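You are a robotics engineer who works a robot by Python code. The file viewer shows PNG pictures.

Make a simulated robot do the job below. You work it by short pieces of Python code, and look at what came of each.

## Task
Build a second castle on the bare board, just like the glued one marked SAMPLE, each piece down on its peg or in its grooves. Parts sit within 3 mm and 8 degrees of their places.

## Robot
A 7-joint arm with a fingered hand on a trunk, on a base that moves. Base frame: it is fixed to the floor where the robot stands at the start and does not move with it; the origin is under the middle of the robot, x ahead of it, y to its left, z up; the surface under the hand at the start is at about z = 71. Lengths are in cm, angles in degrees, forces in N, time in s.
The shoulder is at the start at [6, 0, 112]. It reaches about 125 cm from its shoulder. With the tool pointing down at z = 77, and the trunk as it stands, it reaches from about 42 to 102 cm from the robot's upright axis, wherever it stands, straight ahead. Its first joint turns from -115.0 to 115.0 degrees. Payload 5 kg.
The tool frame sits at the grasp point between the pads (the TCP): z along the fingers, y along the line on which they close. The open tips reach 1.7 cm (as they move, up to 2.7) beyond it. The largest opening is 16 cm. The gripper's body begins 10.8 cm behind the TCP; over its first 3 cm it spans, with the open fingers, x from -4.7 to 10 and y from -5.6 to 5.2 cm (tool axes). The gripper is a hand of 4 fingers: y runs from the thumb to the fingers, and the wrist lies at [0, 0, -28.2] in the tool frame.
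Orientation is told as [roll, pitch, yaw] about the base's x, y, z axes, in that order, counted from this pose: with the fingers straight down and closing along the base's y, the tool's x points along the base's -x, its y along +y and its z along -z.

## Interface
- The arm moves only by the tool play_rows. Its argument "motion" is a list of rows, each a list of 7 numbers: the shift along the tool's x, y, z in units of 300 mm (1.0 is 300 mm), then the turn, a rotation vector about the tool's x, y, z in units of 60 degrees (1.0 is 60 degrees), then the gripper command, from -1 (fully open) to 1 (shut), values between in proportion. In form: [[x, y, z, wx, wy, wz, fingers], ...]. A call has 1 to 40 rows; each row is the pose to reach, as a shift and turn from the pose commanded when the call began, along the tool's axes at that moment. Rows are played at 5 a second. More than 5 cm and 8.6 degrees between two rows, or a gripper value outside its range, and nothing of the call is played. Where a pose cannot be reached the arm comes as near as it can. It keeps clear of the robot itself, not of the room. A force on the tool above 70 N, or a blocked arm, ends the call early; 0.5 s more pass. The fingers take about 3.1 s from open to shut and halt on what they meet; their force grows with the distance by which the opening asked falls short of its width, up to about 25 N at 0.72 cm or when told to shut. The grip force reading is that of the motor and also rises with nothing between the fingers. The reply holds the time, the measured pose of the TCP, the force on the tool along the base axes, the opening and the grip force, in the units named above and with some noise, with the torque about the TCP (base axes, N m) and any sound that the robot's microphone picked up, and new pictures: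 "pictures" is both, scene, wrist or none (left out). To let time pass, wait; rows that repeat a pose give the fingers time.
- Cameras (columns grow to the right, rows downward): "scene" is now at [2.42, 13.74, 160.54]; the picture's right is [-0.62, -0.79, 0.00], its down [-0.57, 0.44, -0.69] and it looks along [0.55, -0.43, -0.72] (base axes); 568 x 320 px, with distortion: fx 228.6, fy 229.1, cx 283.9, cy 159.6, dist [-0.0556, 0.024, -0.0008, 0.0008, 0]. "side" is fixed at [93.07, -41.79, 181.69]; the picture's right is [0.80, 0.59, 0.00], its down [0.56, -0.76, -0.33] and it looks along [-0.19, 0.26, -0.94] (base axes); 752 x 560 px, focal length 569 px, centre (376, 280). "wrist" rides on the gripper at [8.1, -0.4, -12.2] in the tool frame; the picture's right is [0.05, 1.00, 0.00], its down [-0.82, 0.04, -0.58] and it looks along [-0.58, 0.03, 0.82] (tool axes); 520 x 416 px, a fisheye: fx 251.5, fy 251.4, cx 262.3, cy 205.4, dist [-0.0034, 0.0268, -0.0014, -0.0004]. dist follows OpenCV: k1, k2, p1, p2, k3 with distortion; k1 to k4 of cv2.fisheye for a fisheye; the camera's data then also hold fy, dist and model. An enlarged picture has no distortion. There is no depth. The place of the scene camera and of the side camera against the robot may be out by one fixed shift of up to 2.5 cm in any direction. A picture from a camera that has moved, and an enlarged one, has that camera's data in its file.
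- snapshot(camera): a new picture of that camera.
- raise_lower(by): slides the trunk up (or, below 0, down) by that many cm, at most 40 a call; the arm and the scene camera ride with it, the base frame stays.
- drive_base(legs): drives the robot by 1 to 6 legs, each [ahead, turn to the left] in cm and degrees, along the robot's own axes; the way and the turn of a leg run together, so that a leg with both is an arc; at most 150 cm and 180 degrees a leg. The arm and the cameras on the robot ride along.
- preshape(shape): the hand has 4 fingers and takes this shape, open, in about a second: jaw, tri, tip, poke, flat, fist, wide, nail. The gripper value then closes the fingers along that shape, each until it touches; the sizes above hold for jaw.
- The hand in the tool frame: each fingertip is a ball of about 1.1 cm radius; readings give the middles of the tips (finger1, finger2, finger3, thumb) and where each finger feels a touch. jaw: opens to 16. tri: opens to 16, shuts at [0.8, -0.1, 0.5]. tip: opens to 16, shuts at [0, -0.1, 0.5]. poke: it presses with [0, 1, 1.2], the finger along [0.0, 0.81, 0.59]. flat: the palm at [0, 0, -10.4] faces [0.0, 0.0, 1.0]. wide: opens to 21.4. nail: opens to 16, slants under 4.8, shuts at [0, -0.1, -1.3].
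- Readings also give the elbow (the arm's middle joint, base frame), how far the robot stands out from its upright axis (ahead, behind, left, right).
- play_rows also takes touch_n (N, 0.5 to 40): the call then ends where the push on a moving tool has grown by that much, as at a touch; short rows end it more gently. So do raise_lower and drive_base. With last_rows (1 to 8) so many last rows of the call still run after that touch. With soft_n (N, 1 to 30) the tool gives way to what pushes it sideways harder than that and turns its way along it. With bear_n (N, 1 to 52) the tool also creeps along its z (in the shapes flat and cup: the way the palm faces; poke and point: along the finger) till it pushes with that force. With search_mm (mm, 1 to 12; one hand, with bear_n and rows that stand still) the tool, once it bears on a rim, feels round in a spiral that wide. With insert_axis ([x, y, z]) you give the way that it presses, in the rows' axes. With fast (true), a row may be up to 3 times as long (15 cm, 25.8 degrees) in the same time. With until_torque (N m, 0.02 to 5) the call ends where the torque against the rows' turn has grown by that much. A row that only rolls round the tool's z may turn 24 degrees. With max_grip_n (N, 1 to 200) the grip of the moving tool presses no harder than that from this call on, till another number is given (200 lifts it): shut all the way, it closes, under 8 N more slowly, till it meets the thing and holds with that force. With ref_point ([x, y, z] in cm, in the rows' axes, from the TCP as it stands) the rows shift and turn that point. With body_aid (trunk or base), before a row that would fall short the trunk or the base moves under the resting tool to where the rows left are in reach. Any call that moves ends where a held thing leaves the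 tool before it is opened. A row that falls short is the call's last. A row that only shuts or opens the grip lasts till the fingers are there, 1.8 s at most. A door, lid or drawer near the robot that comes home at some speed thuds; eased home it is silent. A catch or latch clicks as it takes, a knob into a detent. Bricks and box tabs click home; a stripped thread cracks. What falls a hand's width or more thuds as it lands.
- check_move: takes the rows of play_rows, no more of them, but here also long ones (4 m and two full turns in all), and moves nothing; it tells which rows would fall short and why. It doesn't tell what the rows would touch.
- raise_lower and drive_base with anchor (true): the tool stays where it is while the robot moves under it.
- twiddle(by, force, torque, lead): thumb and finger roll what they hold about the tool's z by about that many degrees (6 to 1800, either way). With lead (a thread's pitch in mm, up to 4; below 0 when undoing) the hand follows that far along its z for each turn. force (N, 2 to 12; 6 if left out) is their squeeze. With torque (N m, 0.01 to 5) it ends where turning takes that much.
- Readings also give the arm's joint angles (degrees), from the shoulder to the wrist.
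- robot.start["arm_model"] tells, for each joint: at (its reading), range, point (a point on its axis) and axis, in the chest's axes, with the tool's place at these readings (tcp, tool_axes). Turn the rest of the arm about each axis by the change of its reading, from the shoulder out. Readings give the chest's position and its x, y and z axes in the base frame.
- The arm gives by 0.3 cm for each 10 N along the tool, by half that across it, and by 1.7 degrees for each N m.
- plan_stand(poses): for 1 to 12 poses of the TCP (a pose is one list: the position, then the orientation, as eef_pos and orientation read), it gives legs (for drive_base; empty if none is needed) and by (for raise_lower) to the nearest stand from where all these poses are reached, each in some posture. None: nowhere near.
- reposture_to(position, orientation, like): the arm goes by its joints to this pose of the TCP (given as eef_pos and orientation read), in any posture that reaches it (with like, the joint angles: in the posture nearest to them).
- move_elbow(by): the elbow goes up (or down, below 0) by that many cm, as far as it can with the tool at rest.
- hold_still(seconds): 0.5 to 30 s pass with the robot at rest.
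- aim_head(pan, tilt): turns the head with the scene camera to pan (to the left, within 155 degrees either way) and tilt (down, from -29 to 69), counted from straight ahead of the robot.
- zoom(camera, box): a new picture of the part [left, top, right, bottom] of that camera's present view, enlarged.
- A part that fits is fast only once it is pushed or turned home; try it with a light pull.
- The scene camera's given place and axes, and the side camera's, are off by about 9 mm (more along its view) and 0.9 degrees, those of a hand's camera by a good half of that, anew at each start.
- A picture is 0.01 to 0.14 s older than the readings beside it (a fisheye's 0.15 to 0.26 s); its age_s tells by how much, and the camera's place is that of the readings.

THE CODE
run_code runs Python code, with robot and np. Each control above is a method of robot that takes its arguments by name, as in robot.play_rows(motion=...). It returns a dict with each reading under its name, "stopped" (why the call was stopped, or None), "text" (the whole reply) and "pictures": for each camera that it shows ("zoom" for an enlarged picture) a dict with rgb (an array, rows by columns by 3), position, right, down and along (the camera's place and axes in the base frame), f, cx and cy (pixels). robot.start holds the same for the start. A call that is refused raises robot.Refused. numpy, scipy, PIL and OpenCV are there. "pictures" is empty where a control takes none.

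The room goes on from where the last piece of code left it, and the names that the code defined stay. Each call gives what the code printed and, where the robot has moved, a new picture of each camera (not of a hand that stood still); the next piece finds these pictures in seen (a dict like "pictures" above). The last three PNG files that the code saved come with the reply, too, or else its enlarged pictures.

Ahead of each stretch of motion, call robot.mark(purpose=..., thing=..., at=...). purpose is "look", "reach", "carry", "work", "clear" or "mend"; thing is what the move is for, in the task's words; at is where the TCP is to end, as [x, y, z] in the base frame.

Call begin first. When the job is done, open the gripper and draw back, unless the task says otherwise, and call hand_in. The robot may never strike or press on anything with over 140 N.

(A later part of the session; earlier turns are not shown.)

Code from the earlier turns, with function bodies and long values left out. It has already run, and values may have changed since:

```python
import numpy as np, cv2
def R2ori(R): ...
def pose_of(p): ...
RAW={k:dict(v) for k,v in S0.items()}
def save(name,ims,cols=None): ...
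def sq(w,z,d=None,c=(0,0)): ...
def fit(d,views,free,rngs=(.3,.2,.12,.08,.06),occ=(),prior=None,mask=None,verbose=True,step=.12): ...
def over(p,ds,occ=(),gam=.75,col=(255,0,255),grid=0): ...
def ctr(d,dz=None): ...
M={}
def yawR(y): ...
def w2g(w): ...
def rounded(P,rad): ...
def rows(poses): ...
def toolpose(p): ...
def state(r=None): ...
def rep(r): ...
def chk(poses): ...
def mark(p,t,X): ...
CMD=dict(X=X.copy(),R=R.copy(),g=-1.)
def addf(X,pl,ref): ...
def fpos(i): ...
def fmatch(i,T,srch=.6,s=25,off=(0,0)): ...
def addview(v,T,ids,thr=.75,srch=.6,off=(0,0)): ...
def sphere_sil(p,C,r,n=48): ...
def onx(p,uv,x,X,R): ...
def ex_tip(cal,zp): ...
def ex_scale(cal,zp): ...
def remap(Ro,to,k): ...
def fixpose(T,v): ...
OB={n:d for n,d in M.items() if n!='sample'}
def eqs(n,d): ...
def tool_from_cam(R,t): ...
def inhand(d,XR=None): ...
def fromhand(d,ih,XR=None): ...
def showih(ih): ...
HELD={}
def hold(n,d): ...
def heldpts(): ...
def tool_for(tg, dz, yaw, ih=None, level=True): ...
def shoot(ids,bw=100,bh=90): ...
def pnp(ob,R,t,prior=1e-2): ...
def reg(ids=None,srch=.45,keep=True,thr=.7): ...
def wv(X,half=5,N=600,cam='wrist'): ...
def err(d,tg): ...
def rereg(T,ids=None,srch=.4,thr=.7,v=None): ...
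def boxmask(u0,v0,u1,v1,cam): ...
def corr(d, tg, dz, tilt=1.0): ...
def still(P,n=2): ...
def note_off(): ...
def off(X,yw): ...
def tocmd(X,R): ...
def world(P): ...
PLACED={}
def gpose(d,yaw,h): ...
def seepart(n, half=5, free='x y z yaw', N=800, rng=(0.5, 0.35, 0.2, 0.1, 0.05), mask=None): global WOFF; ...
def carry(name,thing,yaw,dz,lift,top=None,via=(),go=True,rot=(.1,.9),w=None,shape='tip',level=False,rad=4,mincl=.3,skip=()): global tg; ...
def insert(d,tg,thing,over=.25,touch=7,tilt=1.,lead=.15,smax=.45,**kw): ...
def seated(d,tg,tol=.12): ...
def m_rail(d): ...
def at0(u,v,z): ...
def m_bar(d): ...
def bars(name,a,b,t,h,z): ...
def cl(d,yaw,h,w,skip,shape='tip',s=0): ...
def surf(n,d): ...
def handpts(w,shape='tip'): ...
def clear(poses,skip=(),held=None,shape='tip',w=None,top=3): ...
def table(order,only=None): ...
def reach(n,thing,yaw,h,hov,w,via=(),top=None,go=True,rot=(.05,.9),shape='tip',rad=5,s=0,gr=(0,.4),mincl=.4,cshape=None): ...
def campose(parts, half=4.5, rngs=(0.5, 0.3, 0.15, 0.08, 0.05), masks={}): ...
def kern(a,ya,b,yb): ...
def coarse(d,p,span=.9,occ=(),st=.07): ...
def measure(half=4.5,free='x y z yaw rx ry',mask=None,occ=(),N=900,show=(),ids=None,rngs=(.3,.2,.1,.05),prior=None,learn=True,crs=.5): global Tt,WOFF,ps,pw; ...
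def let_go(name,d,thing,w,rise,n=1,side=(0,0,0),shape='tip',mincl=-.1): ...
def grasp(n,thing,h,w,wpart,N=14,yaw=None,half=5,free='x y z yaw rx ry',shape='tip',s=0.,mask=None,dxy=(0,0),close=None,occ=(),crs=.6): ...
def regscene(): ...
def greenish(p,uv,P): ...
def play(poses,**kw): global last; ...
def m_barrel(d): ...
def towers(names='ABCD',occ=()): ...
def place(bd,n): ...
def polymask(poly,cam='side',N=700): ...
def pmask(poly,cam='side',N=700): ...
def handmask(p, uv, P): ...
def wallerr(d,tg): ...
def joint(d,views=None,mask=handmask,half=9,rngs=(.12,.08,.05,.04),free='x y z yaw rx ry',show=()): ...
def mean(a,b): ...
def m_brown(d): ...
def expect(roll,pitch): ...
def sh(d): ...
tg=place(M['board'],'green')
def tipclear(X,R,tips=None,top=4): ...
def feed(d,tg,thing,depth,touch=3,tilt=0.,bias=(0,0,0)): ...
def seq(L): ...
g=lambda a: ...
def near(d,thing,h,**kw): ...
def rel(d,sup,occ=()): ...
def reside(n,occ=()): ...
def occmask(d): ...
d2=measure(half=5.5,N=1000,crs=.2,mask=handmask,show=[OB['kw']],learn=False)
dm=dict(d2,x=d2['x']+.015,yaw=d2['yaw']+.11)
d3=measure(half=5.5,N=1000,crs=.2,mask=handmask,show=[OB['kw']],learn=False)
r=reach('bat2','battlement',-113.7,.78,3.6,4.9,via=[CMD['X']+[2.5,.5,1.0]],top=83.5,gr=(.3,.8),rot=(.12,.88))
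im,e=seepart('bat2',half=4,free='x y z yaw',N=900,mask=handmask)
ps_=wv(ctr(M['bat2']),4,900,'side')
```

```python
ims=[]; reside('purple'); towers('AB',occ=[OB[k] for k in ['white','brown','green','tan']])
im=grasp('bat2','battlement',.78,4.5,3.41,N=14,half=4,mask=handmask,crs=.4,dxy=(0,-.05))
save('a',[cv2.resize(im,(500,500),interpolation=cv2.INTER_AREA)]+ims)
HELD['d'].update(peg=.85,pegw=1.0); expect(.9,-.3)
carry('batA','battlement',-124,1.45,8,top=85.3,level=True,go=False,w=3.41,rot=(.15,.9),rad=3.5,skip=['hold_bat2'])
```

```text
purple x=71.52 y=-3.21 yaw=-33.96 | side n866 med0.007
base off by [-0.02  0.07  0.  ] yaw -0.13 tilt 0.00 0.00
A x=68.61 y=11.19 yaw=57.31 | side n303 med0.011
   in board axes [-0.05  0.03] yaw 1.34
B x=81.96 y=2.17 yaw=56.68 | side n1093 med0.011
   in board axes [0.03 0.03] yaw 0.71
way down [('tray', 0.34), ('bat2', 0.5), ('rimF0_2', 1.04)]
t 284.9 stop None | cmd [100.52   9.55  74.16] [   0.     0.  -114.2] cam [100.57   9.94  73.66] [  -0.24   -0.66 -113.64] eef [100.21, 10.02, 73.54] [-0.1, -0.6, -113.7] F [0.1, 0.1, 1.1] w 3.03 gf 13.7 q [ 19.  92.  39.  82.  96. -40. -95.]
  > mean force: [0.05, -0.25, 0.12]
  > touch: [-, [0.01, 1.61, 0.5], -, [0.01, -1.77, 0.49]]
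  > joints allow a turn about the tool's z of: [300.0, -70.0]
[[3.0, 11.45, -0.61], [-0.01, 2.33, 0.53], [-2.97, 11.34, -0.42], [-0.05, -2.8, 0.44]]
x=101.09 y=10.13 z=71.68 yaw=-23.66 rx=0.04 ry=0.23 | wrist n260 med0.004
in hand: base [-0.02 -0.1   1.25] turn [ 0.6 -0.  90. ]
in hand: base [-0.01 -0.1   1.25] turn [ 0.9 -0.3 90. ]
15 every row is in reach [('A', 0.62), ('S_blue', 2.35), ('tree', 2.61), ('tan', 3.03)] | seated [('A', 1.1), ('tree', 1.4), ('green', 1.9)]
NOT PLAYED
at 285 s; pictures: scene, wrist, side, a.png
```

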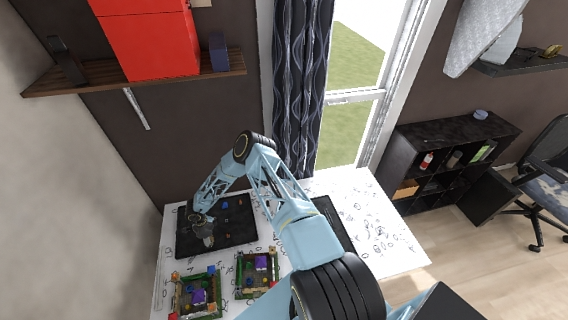

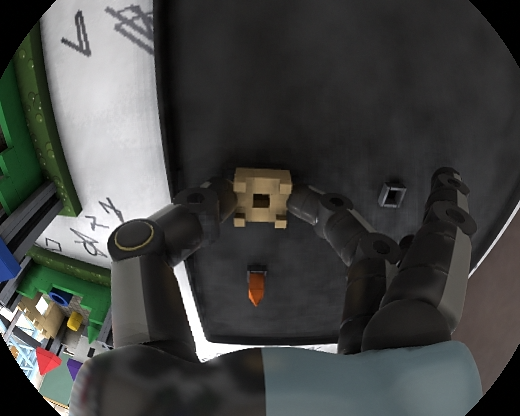

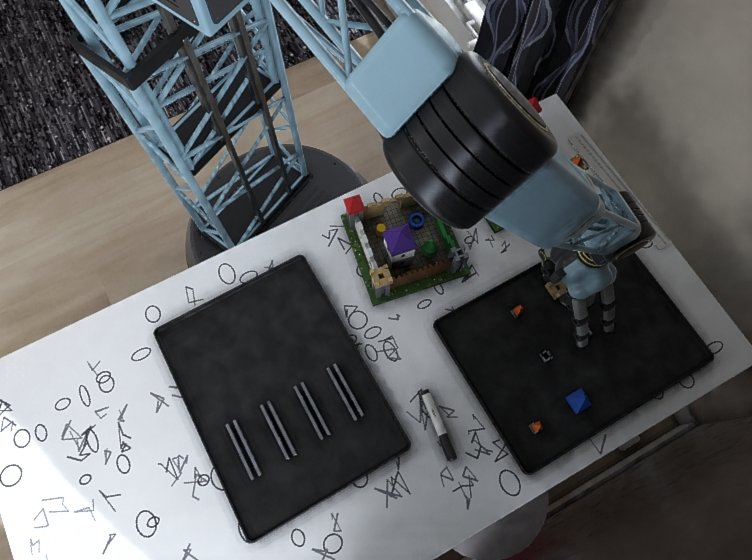

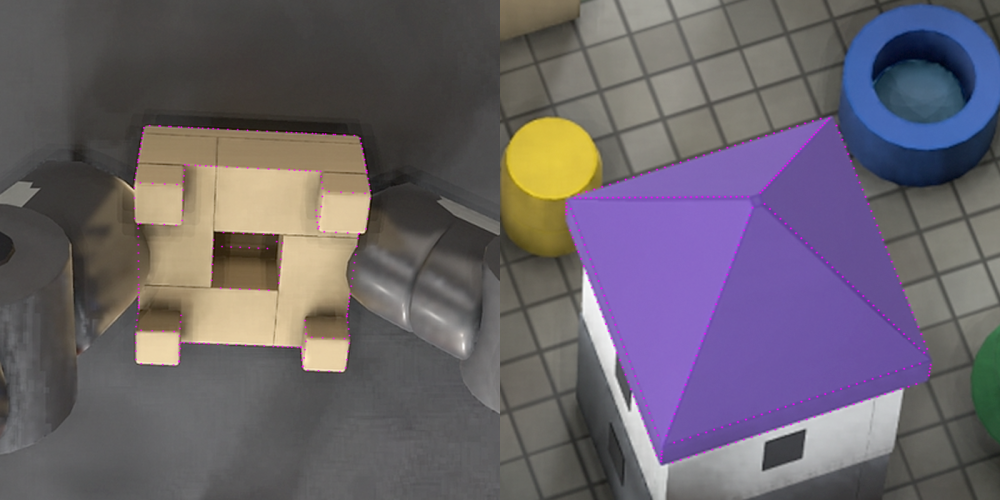

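```python
OB['A']=PLACED['A']=dict(OB['A'],x=68.64,y=11.18,yaw=55.6)
r=carry('batA','battlement',-124,1.45,8,top=85.3,level=True,w=3.41,rot=(.15,.9),rad=3.5,skip=['hold_bat2'],via=[[84,8.5,85]])
if r:
    d1=measure(half=4.5,N=1000,crs=.4,mask=handmask,show=[OB['A']]); rel(d1,'A',[OB['green'],OB['tan']])
```

```text
15 every row is in reach [('A', 0.62), ('tree', 2.54), ('green', 3.03), ('tan', 3.03)] | seated [('A', 1.1), ('tree', 1.28), ('green', 1.9)]
t 288.3 stop None | cmd [68.03 11.11 82.24] [  -0.3   -0.9 -124.4] cam [67.85 11.21 82.02] [  -0.28   -1.55 -123.56] eef [67.75, 11.09, 81.82] [-0.2, -1.5, -123.6] F [-0.1, 1.0, -0.2] w 2.99 gf 13.7 q [ 25.  86.  36. 130.  53. -50. -29.]
  > mean force: [-0.43, 0.39, -0.39]
  > touch: [-, [0.0, 1.63, 0.63], -, [0.05, -1.77, 0.42]]
  > joints allow a turn about the tool's z of: [80.0, -320.0]
reg 11 tiles 7 of 7 marks, med 0.002 shift [ 0.76  0.07 -0.75  0.01 -0.09 -0.05]
rereg 7 of 7 marks, med 0.002 shift [ 0.   -0.    0.    0.    0.01 -0.01]
offset [ 0.58  0.18 -0.98] turn [-0.54  0.27  0.77]
x=68.55 y=11.28 z=80.01 yaw=-33.59 rx=-0.40 ry=1.28 | wrist n620 med0.005
in hand: base [-0.02 -0.06  1.25] turn [ 0.5  0.6 90. ]
base off by [-0.11  0.1   1.43] yaw 0.81 tilt -0.40 1.28
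wrist part [-0.09  0.1 ] support [-0.01  0.  ] diff [-0.08  0.1 ]
side part [-0.03  0.04] support [-0.04  0.08] diff [ 0.01 -0.03]
at 288 s; pictures: scene, wrist, side, a.png
```

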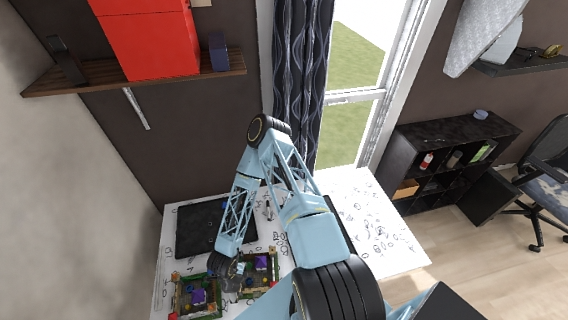

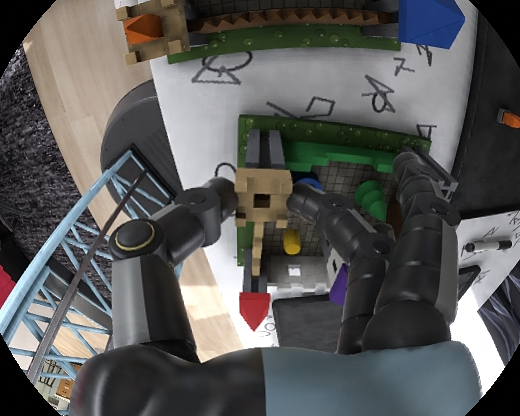

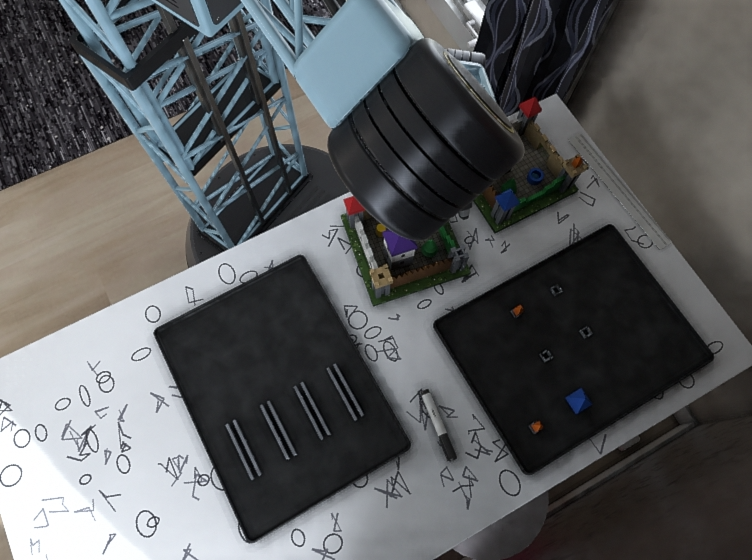

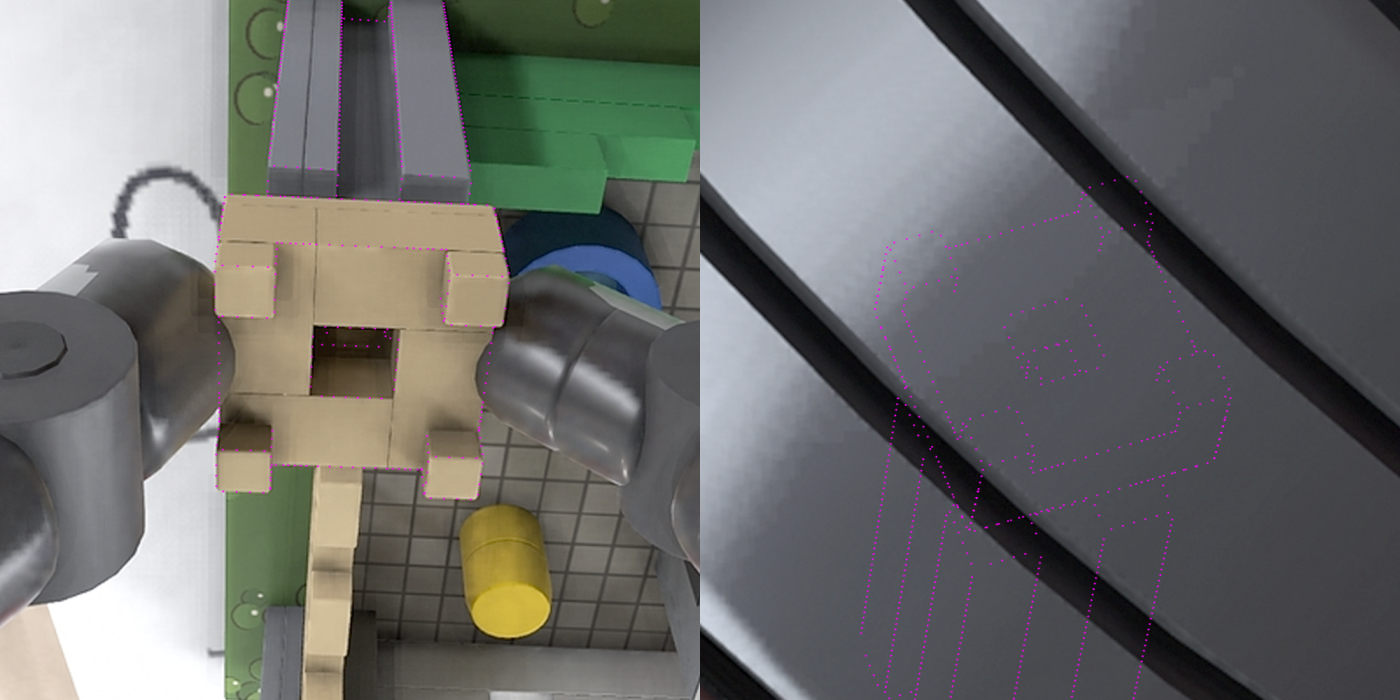

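```python
r=near(dict(d1,x=d1['x']+.02,y=d1['y']-.02),'battlement',1.1)
d2=measure(half=4.5,N=1000,crs=.2,mask=handmask,show=[OB['A']],learn=False); rel(d2,'A',[OB['green'],OB['tan']])
```

```text
base off by [-0.09  0.08  1.43] yaw 0.81 tilt -0.40 1.28
t 289.2 stop None | cmd [68.13 11.03 81.91] [  -0.3   -0.9 -125.2] cam [68.   11.14 81.57] [  -0.29   -1.55 -124.6 ] eef [67.97, 11.03, 81.66] [-0.2, -1.5, -124.6] F [0.3, 0.2, -0.7] w 2.99 gf 13.9 q [ 26.  87.  36. 130.  53. -50. -29.]
  > mean force: [-0.24, 0.19, -0.29]
  > touch: [-, [-0.01, 1.64, 0.59], -, [-0.02, -1.76, 0.42]]
  > joints allow a turn about the tool's z of: [80.0, -320.0]
reg 11 tiles 6 of 6 marks, med 0.004 shift [ 0.77  0.13 -0.67 -0.05 -0.07 -0.04]
rereg 7 of 7 marks, med 0.004 shift [ 0.01 -0.   -0.   -0.    0.01 -0.01]
x=68.72 y=11.26 z=79.66 yaw=-34.65 rx=-0.38 ry=1.23 | wrist n619 med0.004
in hand: base [-0.02 -0.06  1.25] turn [ 0.5  0.6 90. ]
base off by [0.06 0.07 1.07] yaw -0.25 tilt -0.38 1.23
wrist part [0.08 0.08] support [-0.  0.] diff [0.08 0.07]
side part [0.07 0.04] support [ 1.84 -3.72] diff [-1.77  3.75]
at 289 s; pictures: scene, wrist, side, a.png
```

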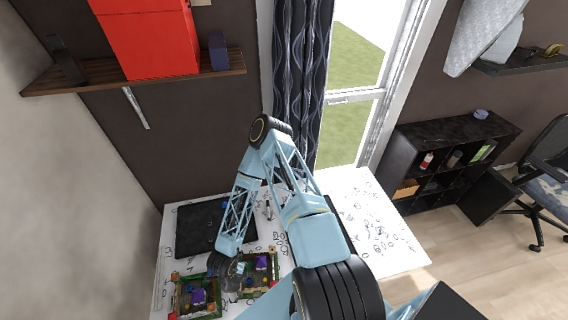

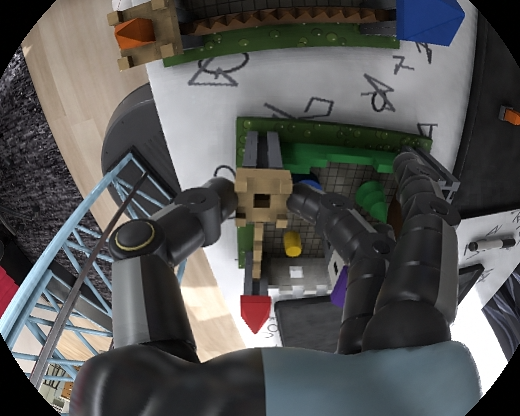

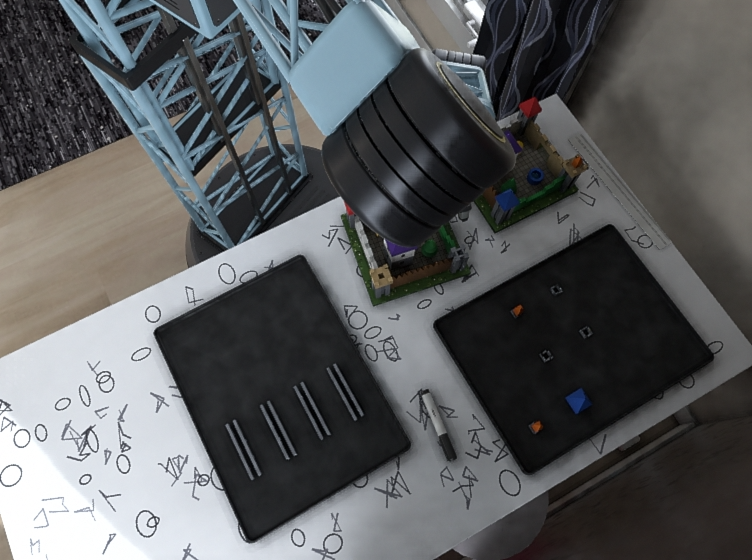

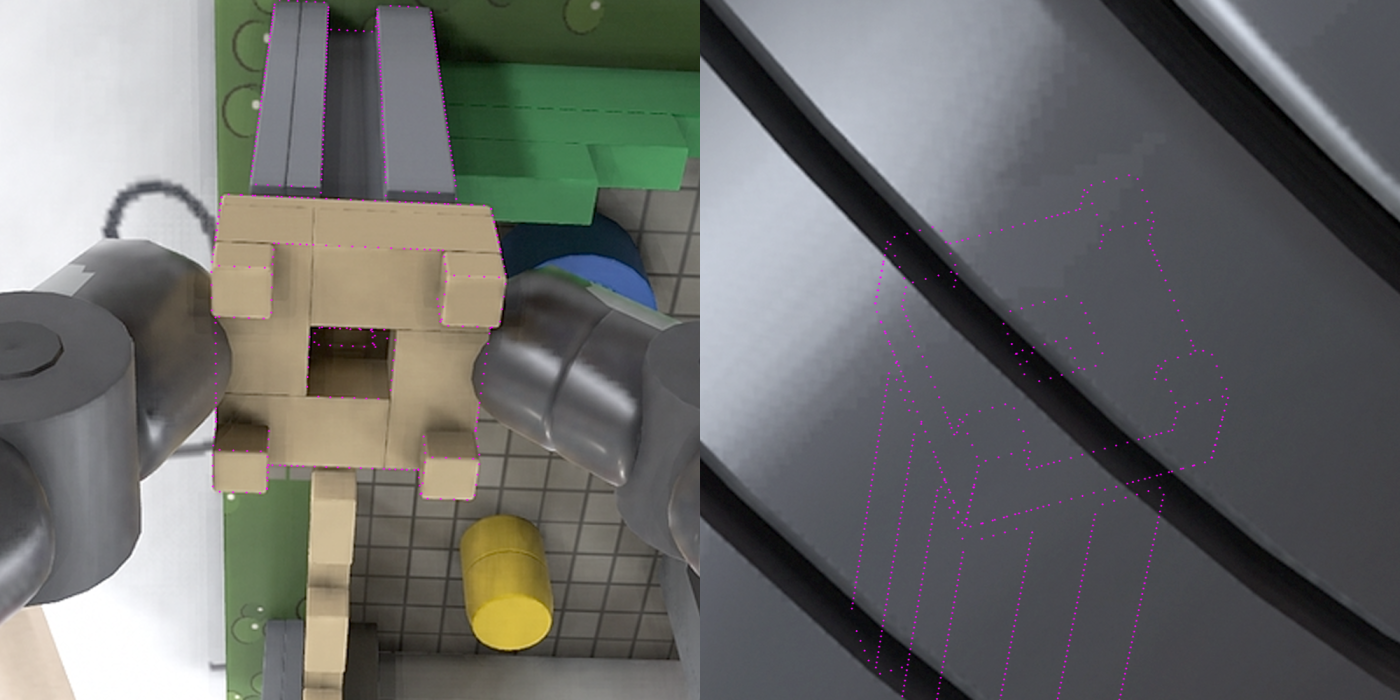

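```python
dm=dict(d2,x=d2['x']-.015,y=d2['y']-.005,yaw=d2['yaw']+.25)
r=insert(dm,tg,'battlement',lead=.05,over=.22,touch=5,tilt=0)
d3=measure(half=4.5,N=1000,crs=.2,mask=handmask,show=[OB['A']],learn=False); seated(d3,tg)
```

```text
base off by [0.05 0.07 1.07] yaw -0.00 tilt -0.38 1.23
t 291.4 stop stopped in row 8: the force on the tool changed by as much as was asked; the commanded pose now lies on the row's line, as far along as the tool got | cmd [68.08 10.96 80.79] [  -0.3   -0.9 -125.2] cam [67.9  11.04 80.64] [  -0.28   -1.48 -124.62] eef [67.89, 11.12, 80.45] [-0.1, -1.5, -124.6] F [0.1, -0.8, 2.8] w 3.0 gf 14.0 q [ 25.  88.  36. 129.  52. -50. -28.]
  > touch: [-, [0.06, 1.66, 0.68], -, [0.0, -1.83, 0.38]]
  > joints allow a turn about the tool's z of: [80.0, -320.0]
  > stopped in row 8: the force on the tool changed by as much as was asked; the commanded pose now lies on the row's line, as far along as the tool got
reg 12 tiles 6 of 6 marks, med 0.003 shift [ 0.74  0.16 -0.83 -0.09 -0.1  -0.  ]
rereg 7 of 7 marks, med 0.003 shift [ 0.01  0.   -0.   -0.    0.01 -0.01]
x=68.60 y=11.18 z=78.60 yaw=-34.70 rx=-0.17 ry=0.10 | wrist n618 med0.004
in hand: base [-0.01 -0.05  1.22] turn [ 1.3 -0.2 89.9]
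base off by [-0.04 -0.    0.01] yaw -0.30 tilt -0.17 0.10
seated
at 291 s; pictures: scene, wrist, side, a.png
```

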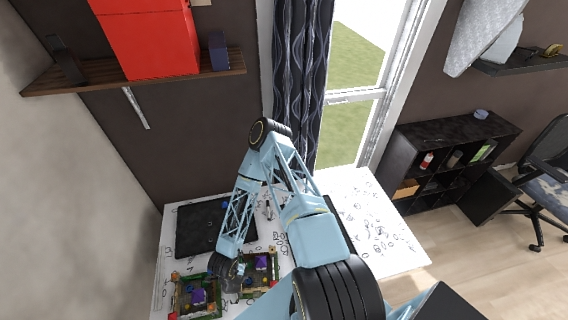

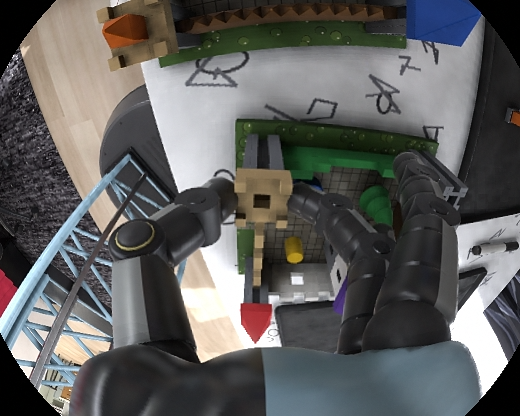

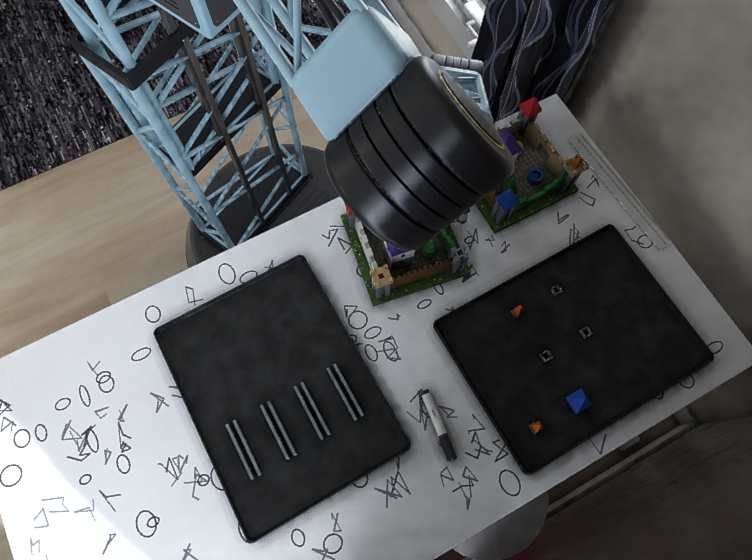

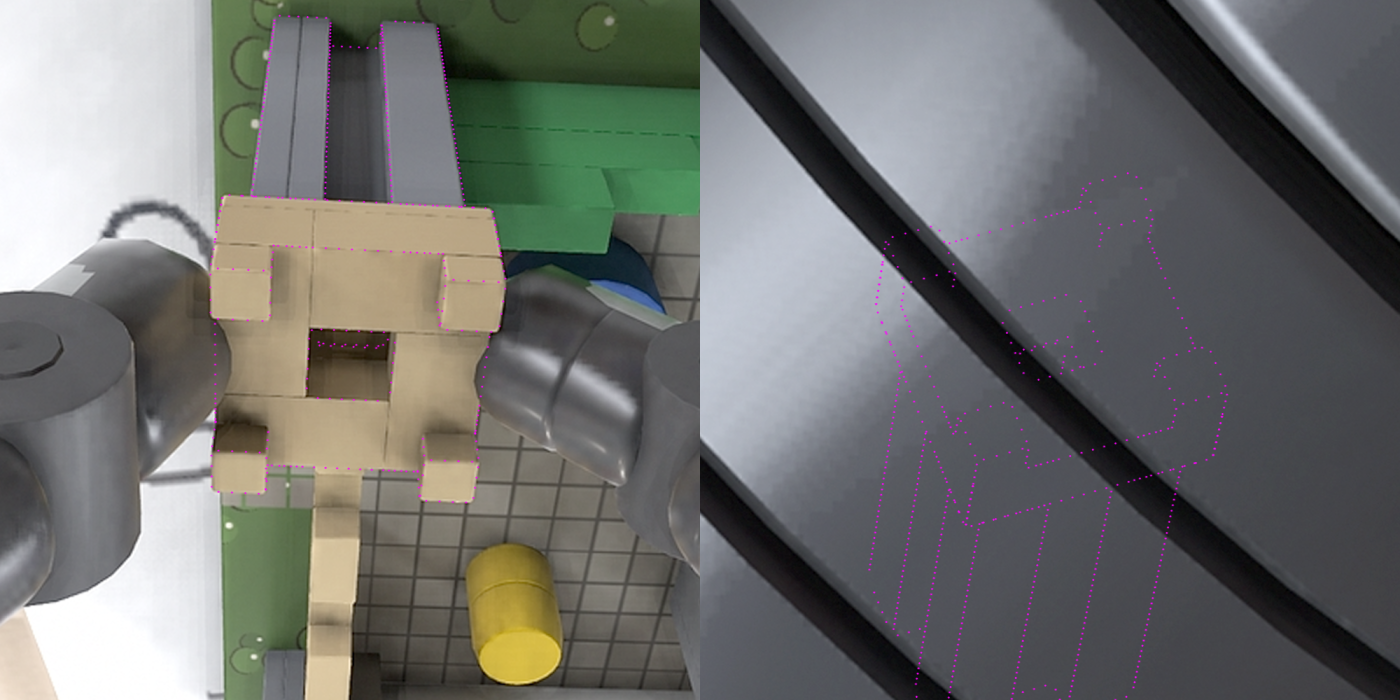

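```python
r=let_go('batA',dict(d3,z=tg['z'],rx=0,ry=0,zc=0),'battlement',4.8,3.3)
if r:
    r=reach('f2','flame',-113.8,1.45,3.4,2.9,via=[CMD['X']+[2.5,0,1.0],[86,5.5,85]],top=82.5,gr=(.25,.8),rot=(.12,.88),rad=4)
if r:
    im,e=seepart('f2',half=3.5,free='x y z yaw',N=900,mask=handmask); save('a',[im])
```

```text
clear [('batA', 0.66), ('A', 1.38), ('tree', 1.78)] every row is in reach
t 293.7 stop None | cmd [68.08 10.96 84.09] [  -0.3   -0.9 -125.2] cam [67.96 11.11 83.9 ] [  -0.23   -1.49 -124.64] eef [67.97, 11.03, 83.77] [-0.1, -1.5, -124.6] F [0.8, 0.1, -0.3] w 4.78 gf 0.1 q [ 26.  84.  38. 133.  55. -50. -28.]
  > joints allow a turn about the tool's z of: [90.0, -320.0]
13 every row is in reach [('batA', 1.77), ('f2', 1.9), ('tray', 4.4)] at grasp [('hold_f2', 0.98), ('tray', 1.0), ('hold_bat1', 1.64)]
t 296.4 stop None | cmd [96.65  1.11 78.07] [   0.     0.  -113.8] cam [96.62  1.58 77.71] [  -0.17   -0.59 -113.08] eef [96.66, 1.58, 77.6] [-0.1, -0.4, -113.0] F [-0.8, -0.3, 0.4] w 2.94 gf 0.0 q [ 26.  84.  35.  94.  94. -35. -94.]
  > mean force: [0.17, 0.06, -0.4]
  > joints allow a turn about the tool's z of: [310.0, -70.0]
x=97.36 y=1.26 z=71.66 yaw=-22.88 | wrist n92 med0.004
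shift [-0.04  0.15  0.03] yaw -0.92
offset [ 0.73  0.41 -1.04] turn [-0.47  0.39  0.72]
at 296 s; pictures: scene, wrist, side, a.png
```

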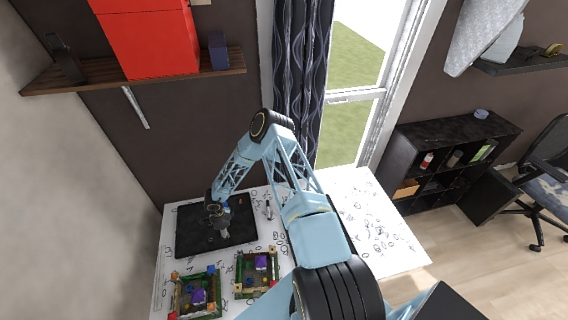

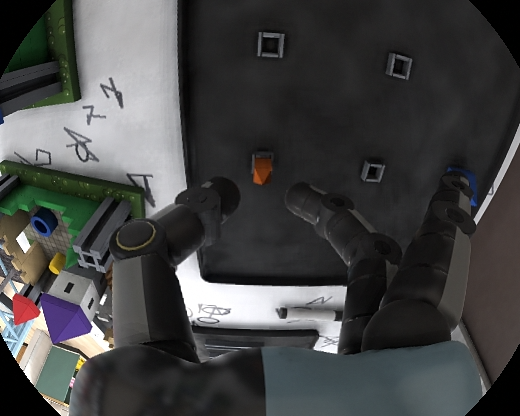

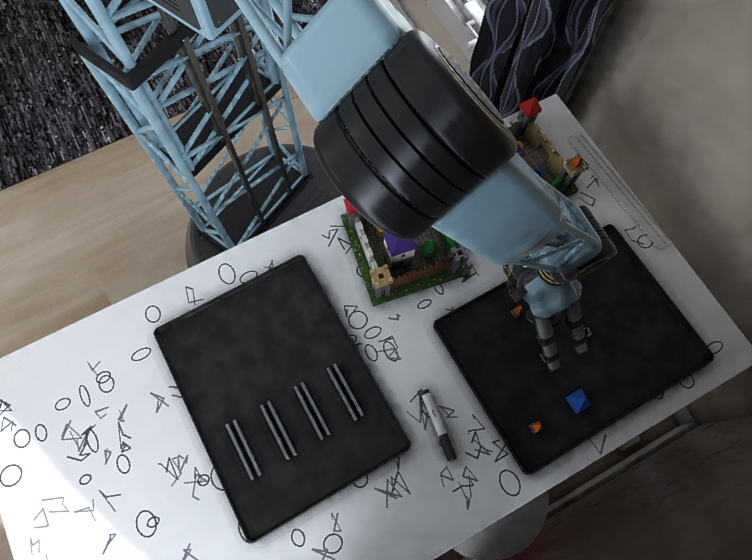

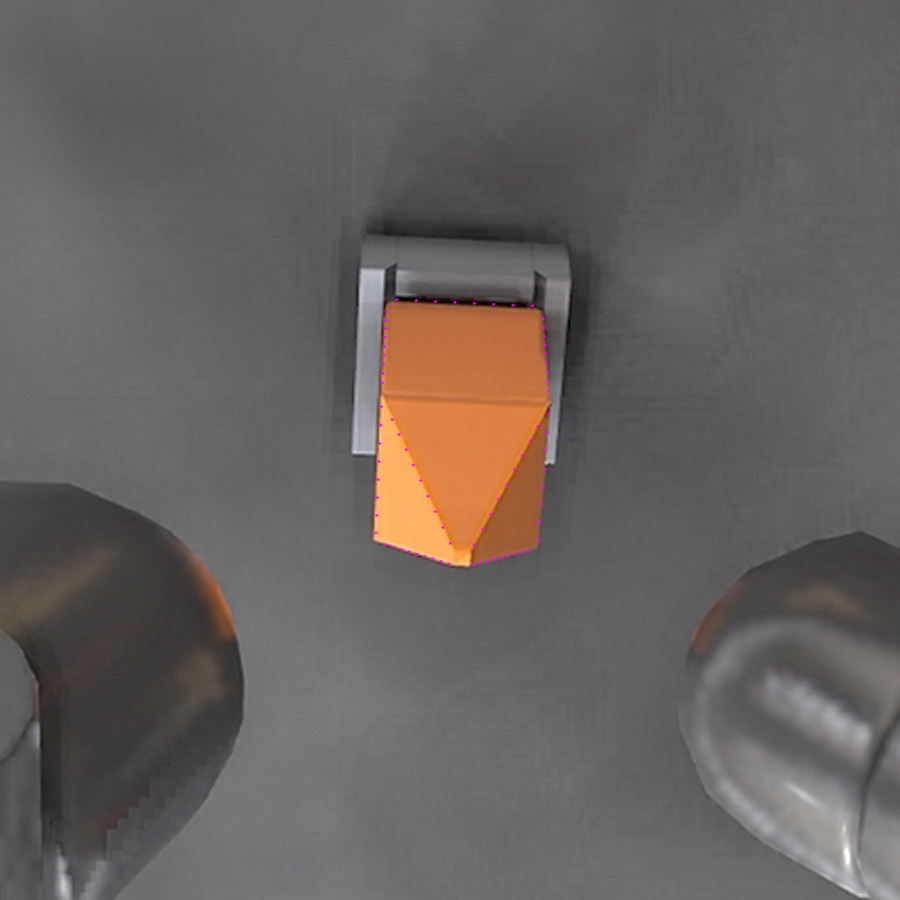

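```python
raw=RAW['wrist']; keepRt=(raw['R'].copy(),raw['t'].copy())
try:
    Tt=reg(None,keep=False,srch=.4); rereg(Tt,None,srch=.25)
    print(tool_from_cam(*pose_of(raw))[0]-CMD['X'])
    V=campose({'f2':M['f2'],'B':OB['B'],'purple':OB['purple'],'batA':OB['batA']},half=4,rngs=(.2,.1,.06,.04),masks={n:handmask for n in ['f2','B','purple','batA']})
    print(tool_from_cam(*pose_of(raw))[0]-CMD['X'])
    e=fit(M['f2'],[V['f2']],'x y yaw',rngs=(.1,.05,.04)); print(sh(M['f2']))
except Exception as ex:
    print('failed',ex); raw['R'],raw['t']=keepRt
```

```text
reg 9 tiles 5 of 5 marks, med 0.003 shift [ 0.78 -0.06 -0.58  0.07 -0.24 -0.46]
rereg 5 of 5 marks, med 0.003 shift [-0.01  0.01 -0.02 -0.04  0.01  0.  ]
[ 0.72  0.46 -0.97]
campose {'f2': 0.004, 'B': 0.007, 'purple': 0.01, 'batA': 0.003} moved [-0.02 -0.01  0.03] [ 0.   -0.16 -0.07]
[ 0.73  0.45 -0.95]
x=97.33 y=1.41 yaw=-23.80 | wrist n86 med0.004
{'m_': 'm_flame', 'x': 97.324, 'y': 1.409, 'z': 71.692, 'yaw': -23.799, 'w': 1.28, 'e': 1.755, 'h': 3.14}
at 296 s; pictures: 1404_zoom.png, 1405_zoom.png, 1406_zoom.png
```

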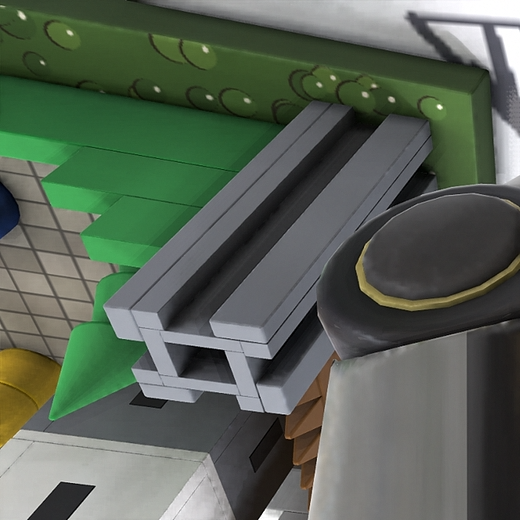

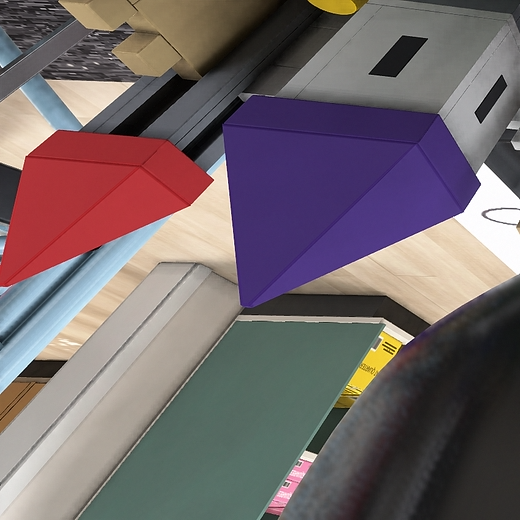

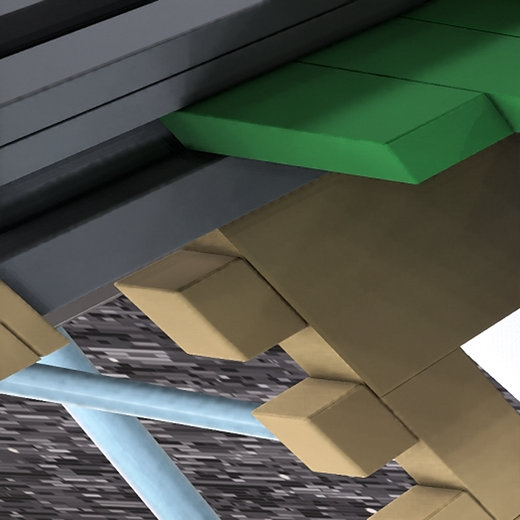

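```python
im=grasp('f2','flame',1.43,2.4,1.28,N=12,half=3,mask=handmask,crs=.3,dxy=(0,-.05))
save('a',[im])
HELD['d'].update(peg=.85,pegw=1.0)
carry('fA','flame',-124,1.5,8,top=87,level=True,go=False,w=1.28,rot=(.15,.9),rad=3.5,skip=['hold_f2'],via=[[84,6,86.5]])
```

```text
way down [('f2', 0.51), ('hold_f2', 0.74), ('tray', 0.98)]
t 299.0 stop None | cmd [96.64  0.94 74.52] [   0.    0. -114.] cam [96.48  1.37 74.2 ] [  -0.22   -0.67 -113.53] eef [96.51, 1.23, 74.2] [0.0, -0.6, -113.5] F [0.4, 0.5, 0.0] w 0.86 gf 12.9 q [ 25.  88.  34.  91.  93. -34. -94.]
  > mean force: [0.0, -0.13, 0.07]
  > touch: [-, [-0.05, 0.58, 0.61], -, [0.03, -0.63, 0.41]]
  > joints allow a turn about the tool's z of: [310.0, -70.0]
[[2.95, 11.81, -0.89], [0.01, 1.32, 0.58], [-2.95, 11.81, -0.92], [-0.03, -1.74, 0.37]]
x=97.43 y=1.38 z=71.74 yaw=-23.27 rx=0.38 ry=2.03 | wrist n89 med0.006
in hand: base [0.03 0.01 1.83] turn [ 0.2  1.8 90.3]
15 every row is in reach [('batA', 0.65), ('A', 1.84), ('tray', 2.93), ('rimF0_3', 4.43)] | seated [('batA', 0.25), ('A', 1.53), ('tree', 3.18)]
NOT PLAYED
at 299 s; pictures: scene, wrist, side, a.png
```

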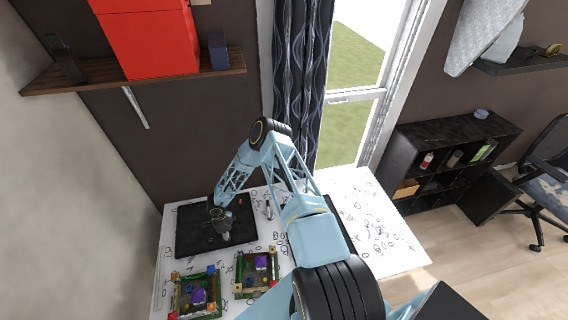

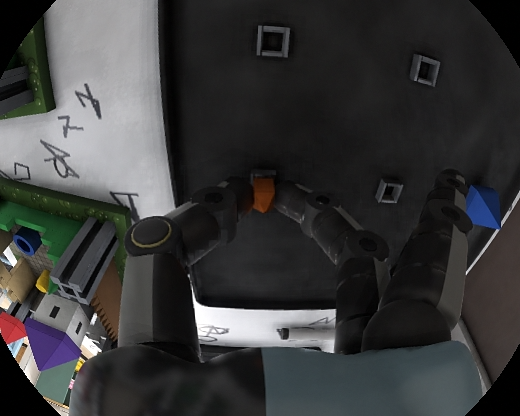

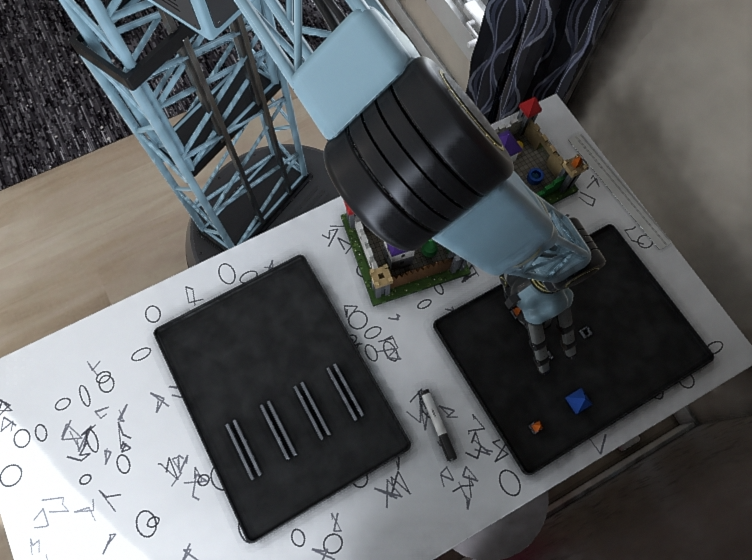

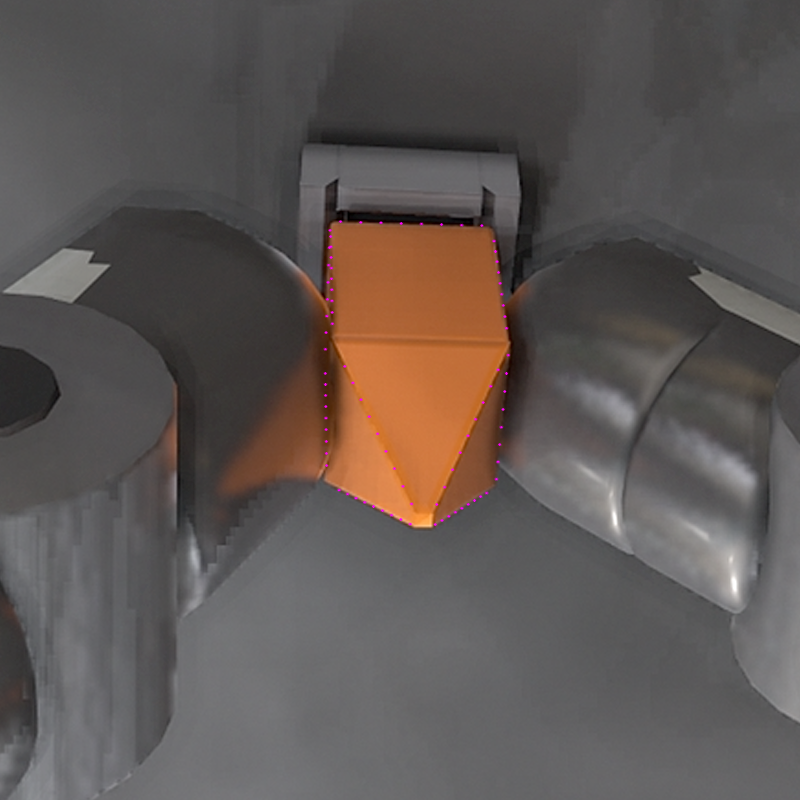

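```python
def m_flame2(d): return [np.array(sq(d['w'],0)+sq(d['w'],d['e'])), np.array(sq(d['w'],d['e'])+sq(d['tw'],d['h']))]
# shape from the pre-grasp picture and from the other flame
f0=dict(M['f2'],m_=m_flame2,tw=.12,h=3.02,rx=0,ry=0)
fs=fit(f0,[V['f2']],'e h tw',rngs=(.12,.06,.04),step=.04,prior={'tw':.05})
p1=wv(ctr(M['f1']),3,800,'side'); f1s=fit(dict(M['f1'],m_=m_flame2,tw=fs['tw'],h=fs['h'],e=fs['e']),[p1],'x y yaw',rngs=(.1,.06,.04),step=.04)
d=dict(HELD['d'],m_=m_flame2,tw=fs['tw'],h=fs['h'],e=fs['e']); pw=wv(ctr(d),3,900)
sidem=lambda p,uv,P: handmask(p,uv,P)
e=fit(d,[pw],'x y z yaw rx ry',rngs=(.1,.06,.04),step=.03,mask=sidem); showih(inhand(e))
save('a',[cv2.resize(x,(700,700),interpolation=cv2.INTER_CUBIC) for x in (over(V['f2'],fs),over(p1,f1s),over(pw,e))])
```

```text
e=1.75 h=3.02 tw=0.12 | wrist n370 med0.004
x=111.85 y=-15.37 yaw=-23.10 | side n416 med0.006
x=97.42 y=1.33 z=71.67 yaw=-22.97 rx=0.58 ry=1.64 | wrist n447 med0.003
in hand: base [-0.01  0.03  1.91] turn [ 0.6  1.5 90.6]
at 299 s; pictures: none, as the robot has not moved
```

```python
save('c',[cv2.resize(x,(600,600),interpolation=cv2.INTER_CUBIC) for x in (over(V['f2'],fs),over(p1,f1s),over(pw,e))])
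for k in ('f1',): M[k]=dict(M[k],m_=m_flame2,tw=fs['tw'],h=fs['h'],e=fs['e']); OB[k]=M[k]
HELD.update(d=e,ih=inhand(e))
r=carry('fA','flame',-124,1.5,8,top=87,level=True,w=1.28,rot=(.15,.9),rad=3.5,skip=['hold_f2'],via=[[84,6,86.5]])
print(sh(tg),R2ori(CMD['R']))
if r:
    d1=measure(half=3.5,N=1000,crs=.3,mask=handmask,show=[OB['batA']]); rel(d1,'batA')
```

```text
15 every row is in reach [('batA', 0.65), ('A', 1.84), ('tray', 2.84), ('rimF0_3', 4.43)] | seated [('batA', 0.3), ('A', 1.58), ('tree', 3.23)]
t 302.1 stop None | cmd [67.91 11.14 84.14] [   1.5   -0.6 -125.3] cam [67.85 11.28 83.78] [   1.61   -1.16 -124.51] eef [67.73, 11.4, 83.78] [1.7, -1.1, -124.5] F [-0.4, -0.1, 0.3] w 0.84 gf 11.1 q [ 24.  84.  37. 134.  52. -52. -25.]
  > mean force: [0.15, 0.19, -0.58]
  > touch: [-, [0.03, 0.78, 0.6], -, [-0.08, -0.55, 0.47]]
  > joints allow a turn about the tool's z of: [90.0, -320.0]
{'m_': 'm_flame2', 'x': 68.596, 'y': 11.181, 'z': 79.765, 'yaw': -34.699, 'w': 1.281, 'e': 1.745, 'h': 3.015, 'tw': 0.122, 'rx': 0, 'ry': 0} [   1.51   -0.55 -125.27]
reg 10 tiles 6 of 6 marks, med 0.004 shift [ 0.64  0.04 -0.56  0.13 -0.07  0.03]
rereg 6 of 6 marks, med 0.004 shift [-0.   -0.04  0.02  0.1  -0.    0.01]
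offset [ 0.6   0.19 -0.93] turn [-0.32  0.19  0.8 ]
x=68.50 y=11.16 z=81.28 yaw=-32.60 rx=1.01 ry=0.95 | wrist n202 med0.006
in hand: base [-0.1  -0.    1.93] turn [ 1.3  2.8 91.9]
base off by [-0.12  0.01  1.52] yaw 2.10 tilt 1.01 0.95
wrist part [-0.09 -0.01] support [-0.02 -0.07] diff [-0.07  0.05]
side part [-0.09 -0.02] support [-0.01  0.05] diff [-0.08 -0.07]
at 302 s; pictures: scene, wrist, side, c.png, a.png
```

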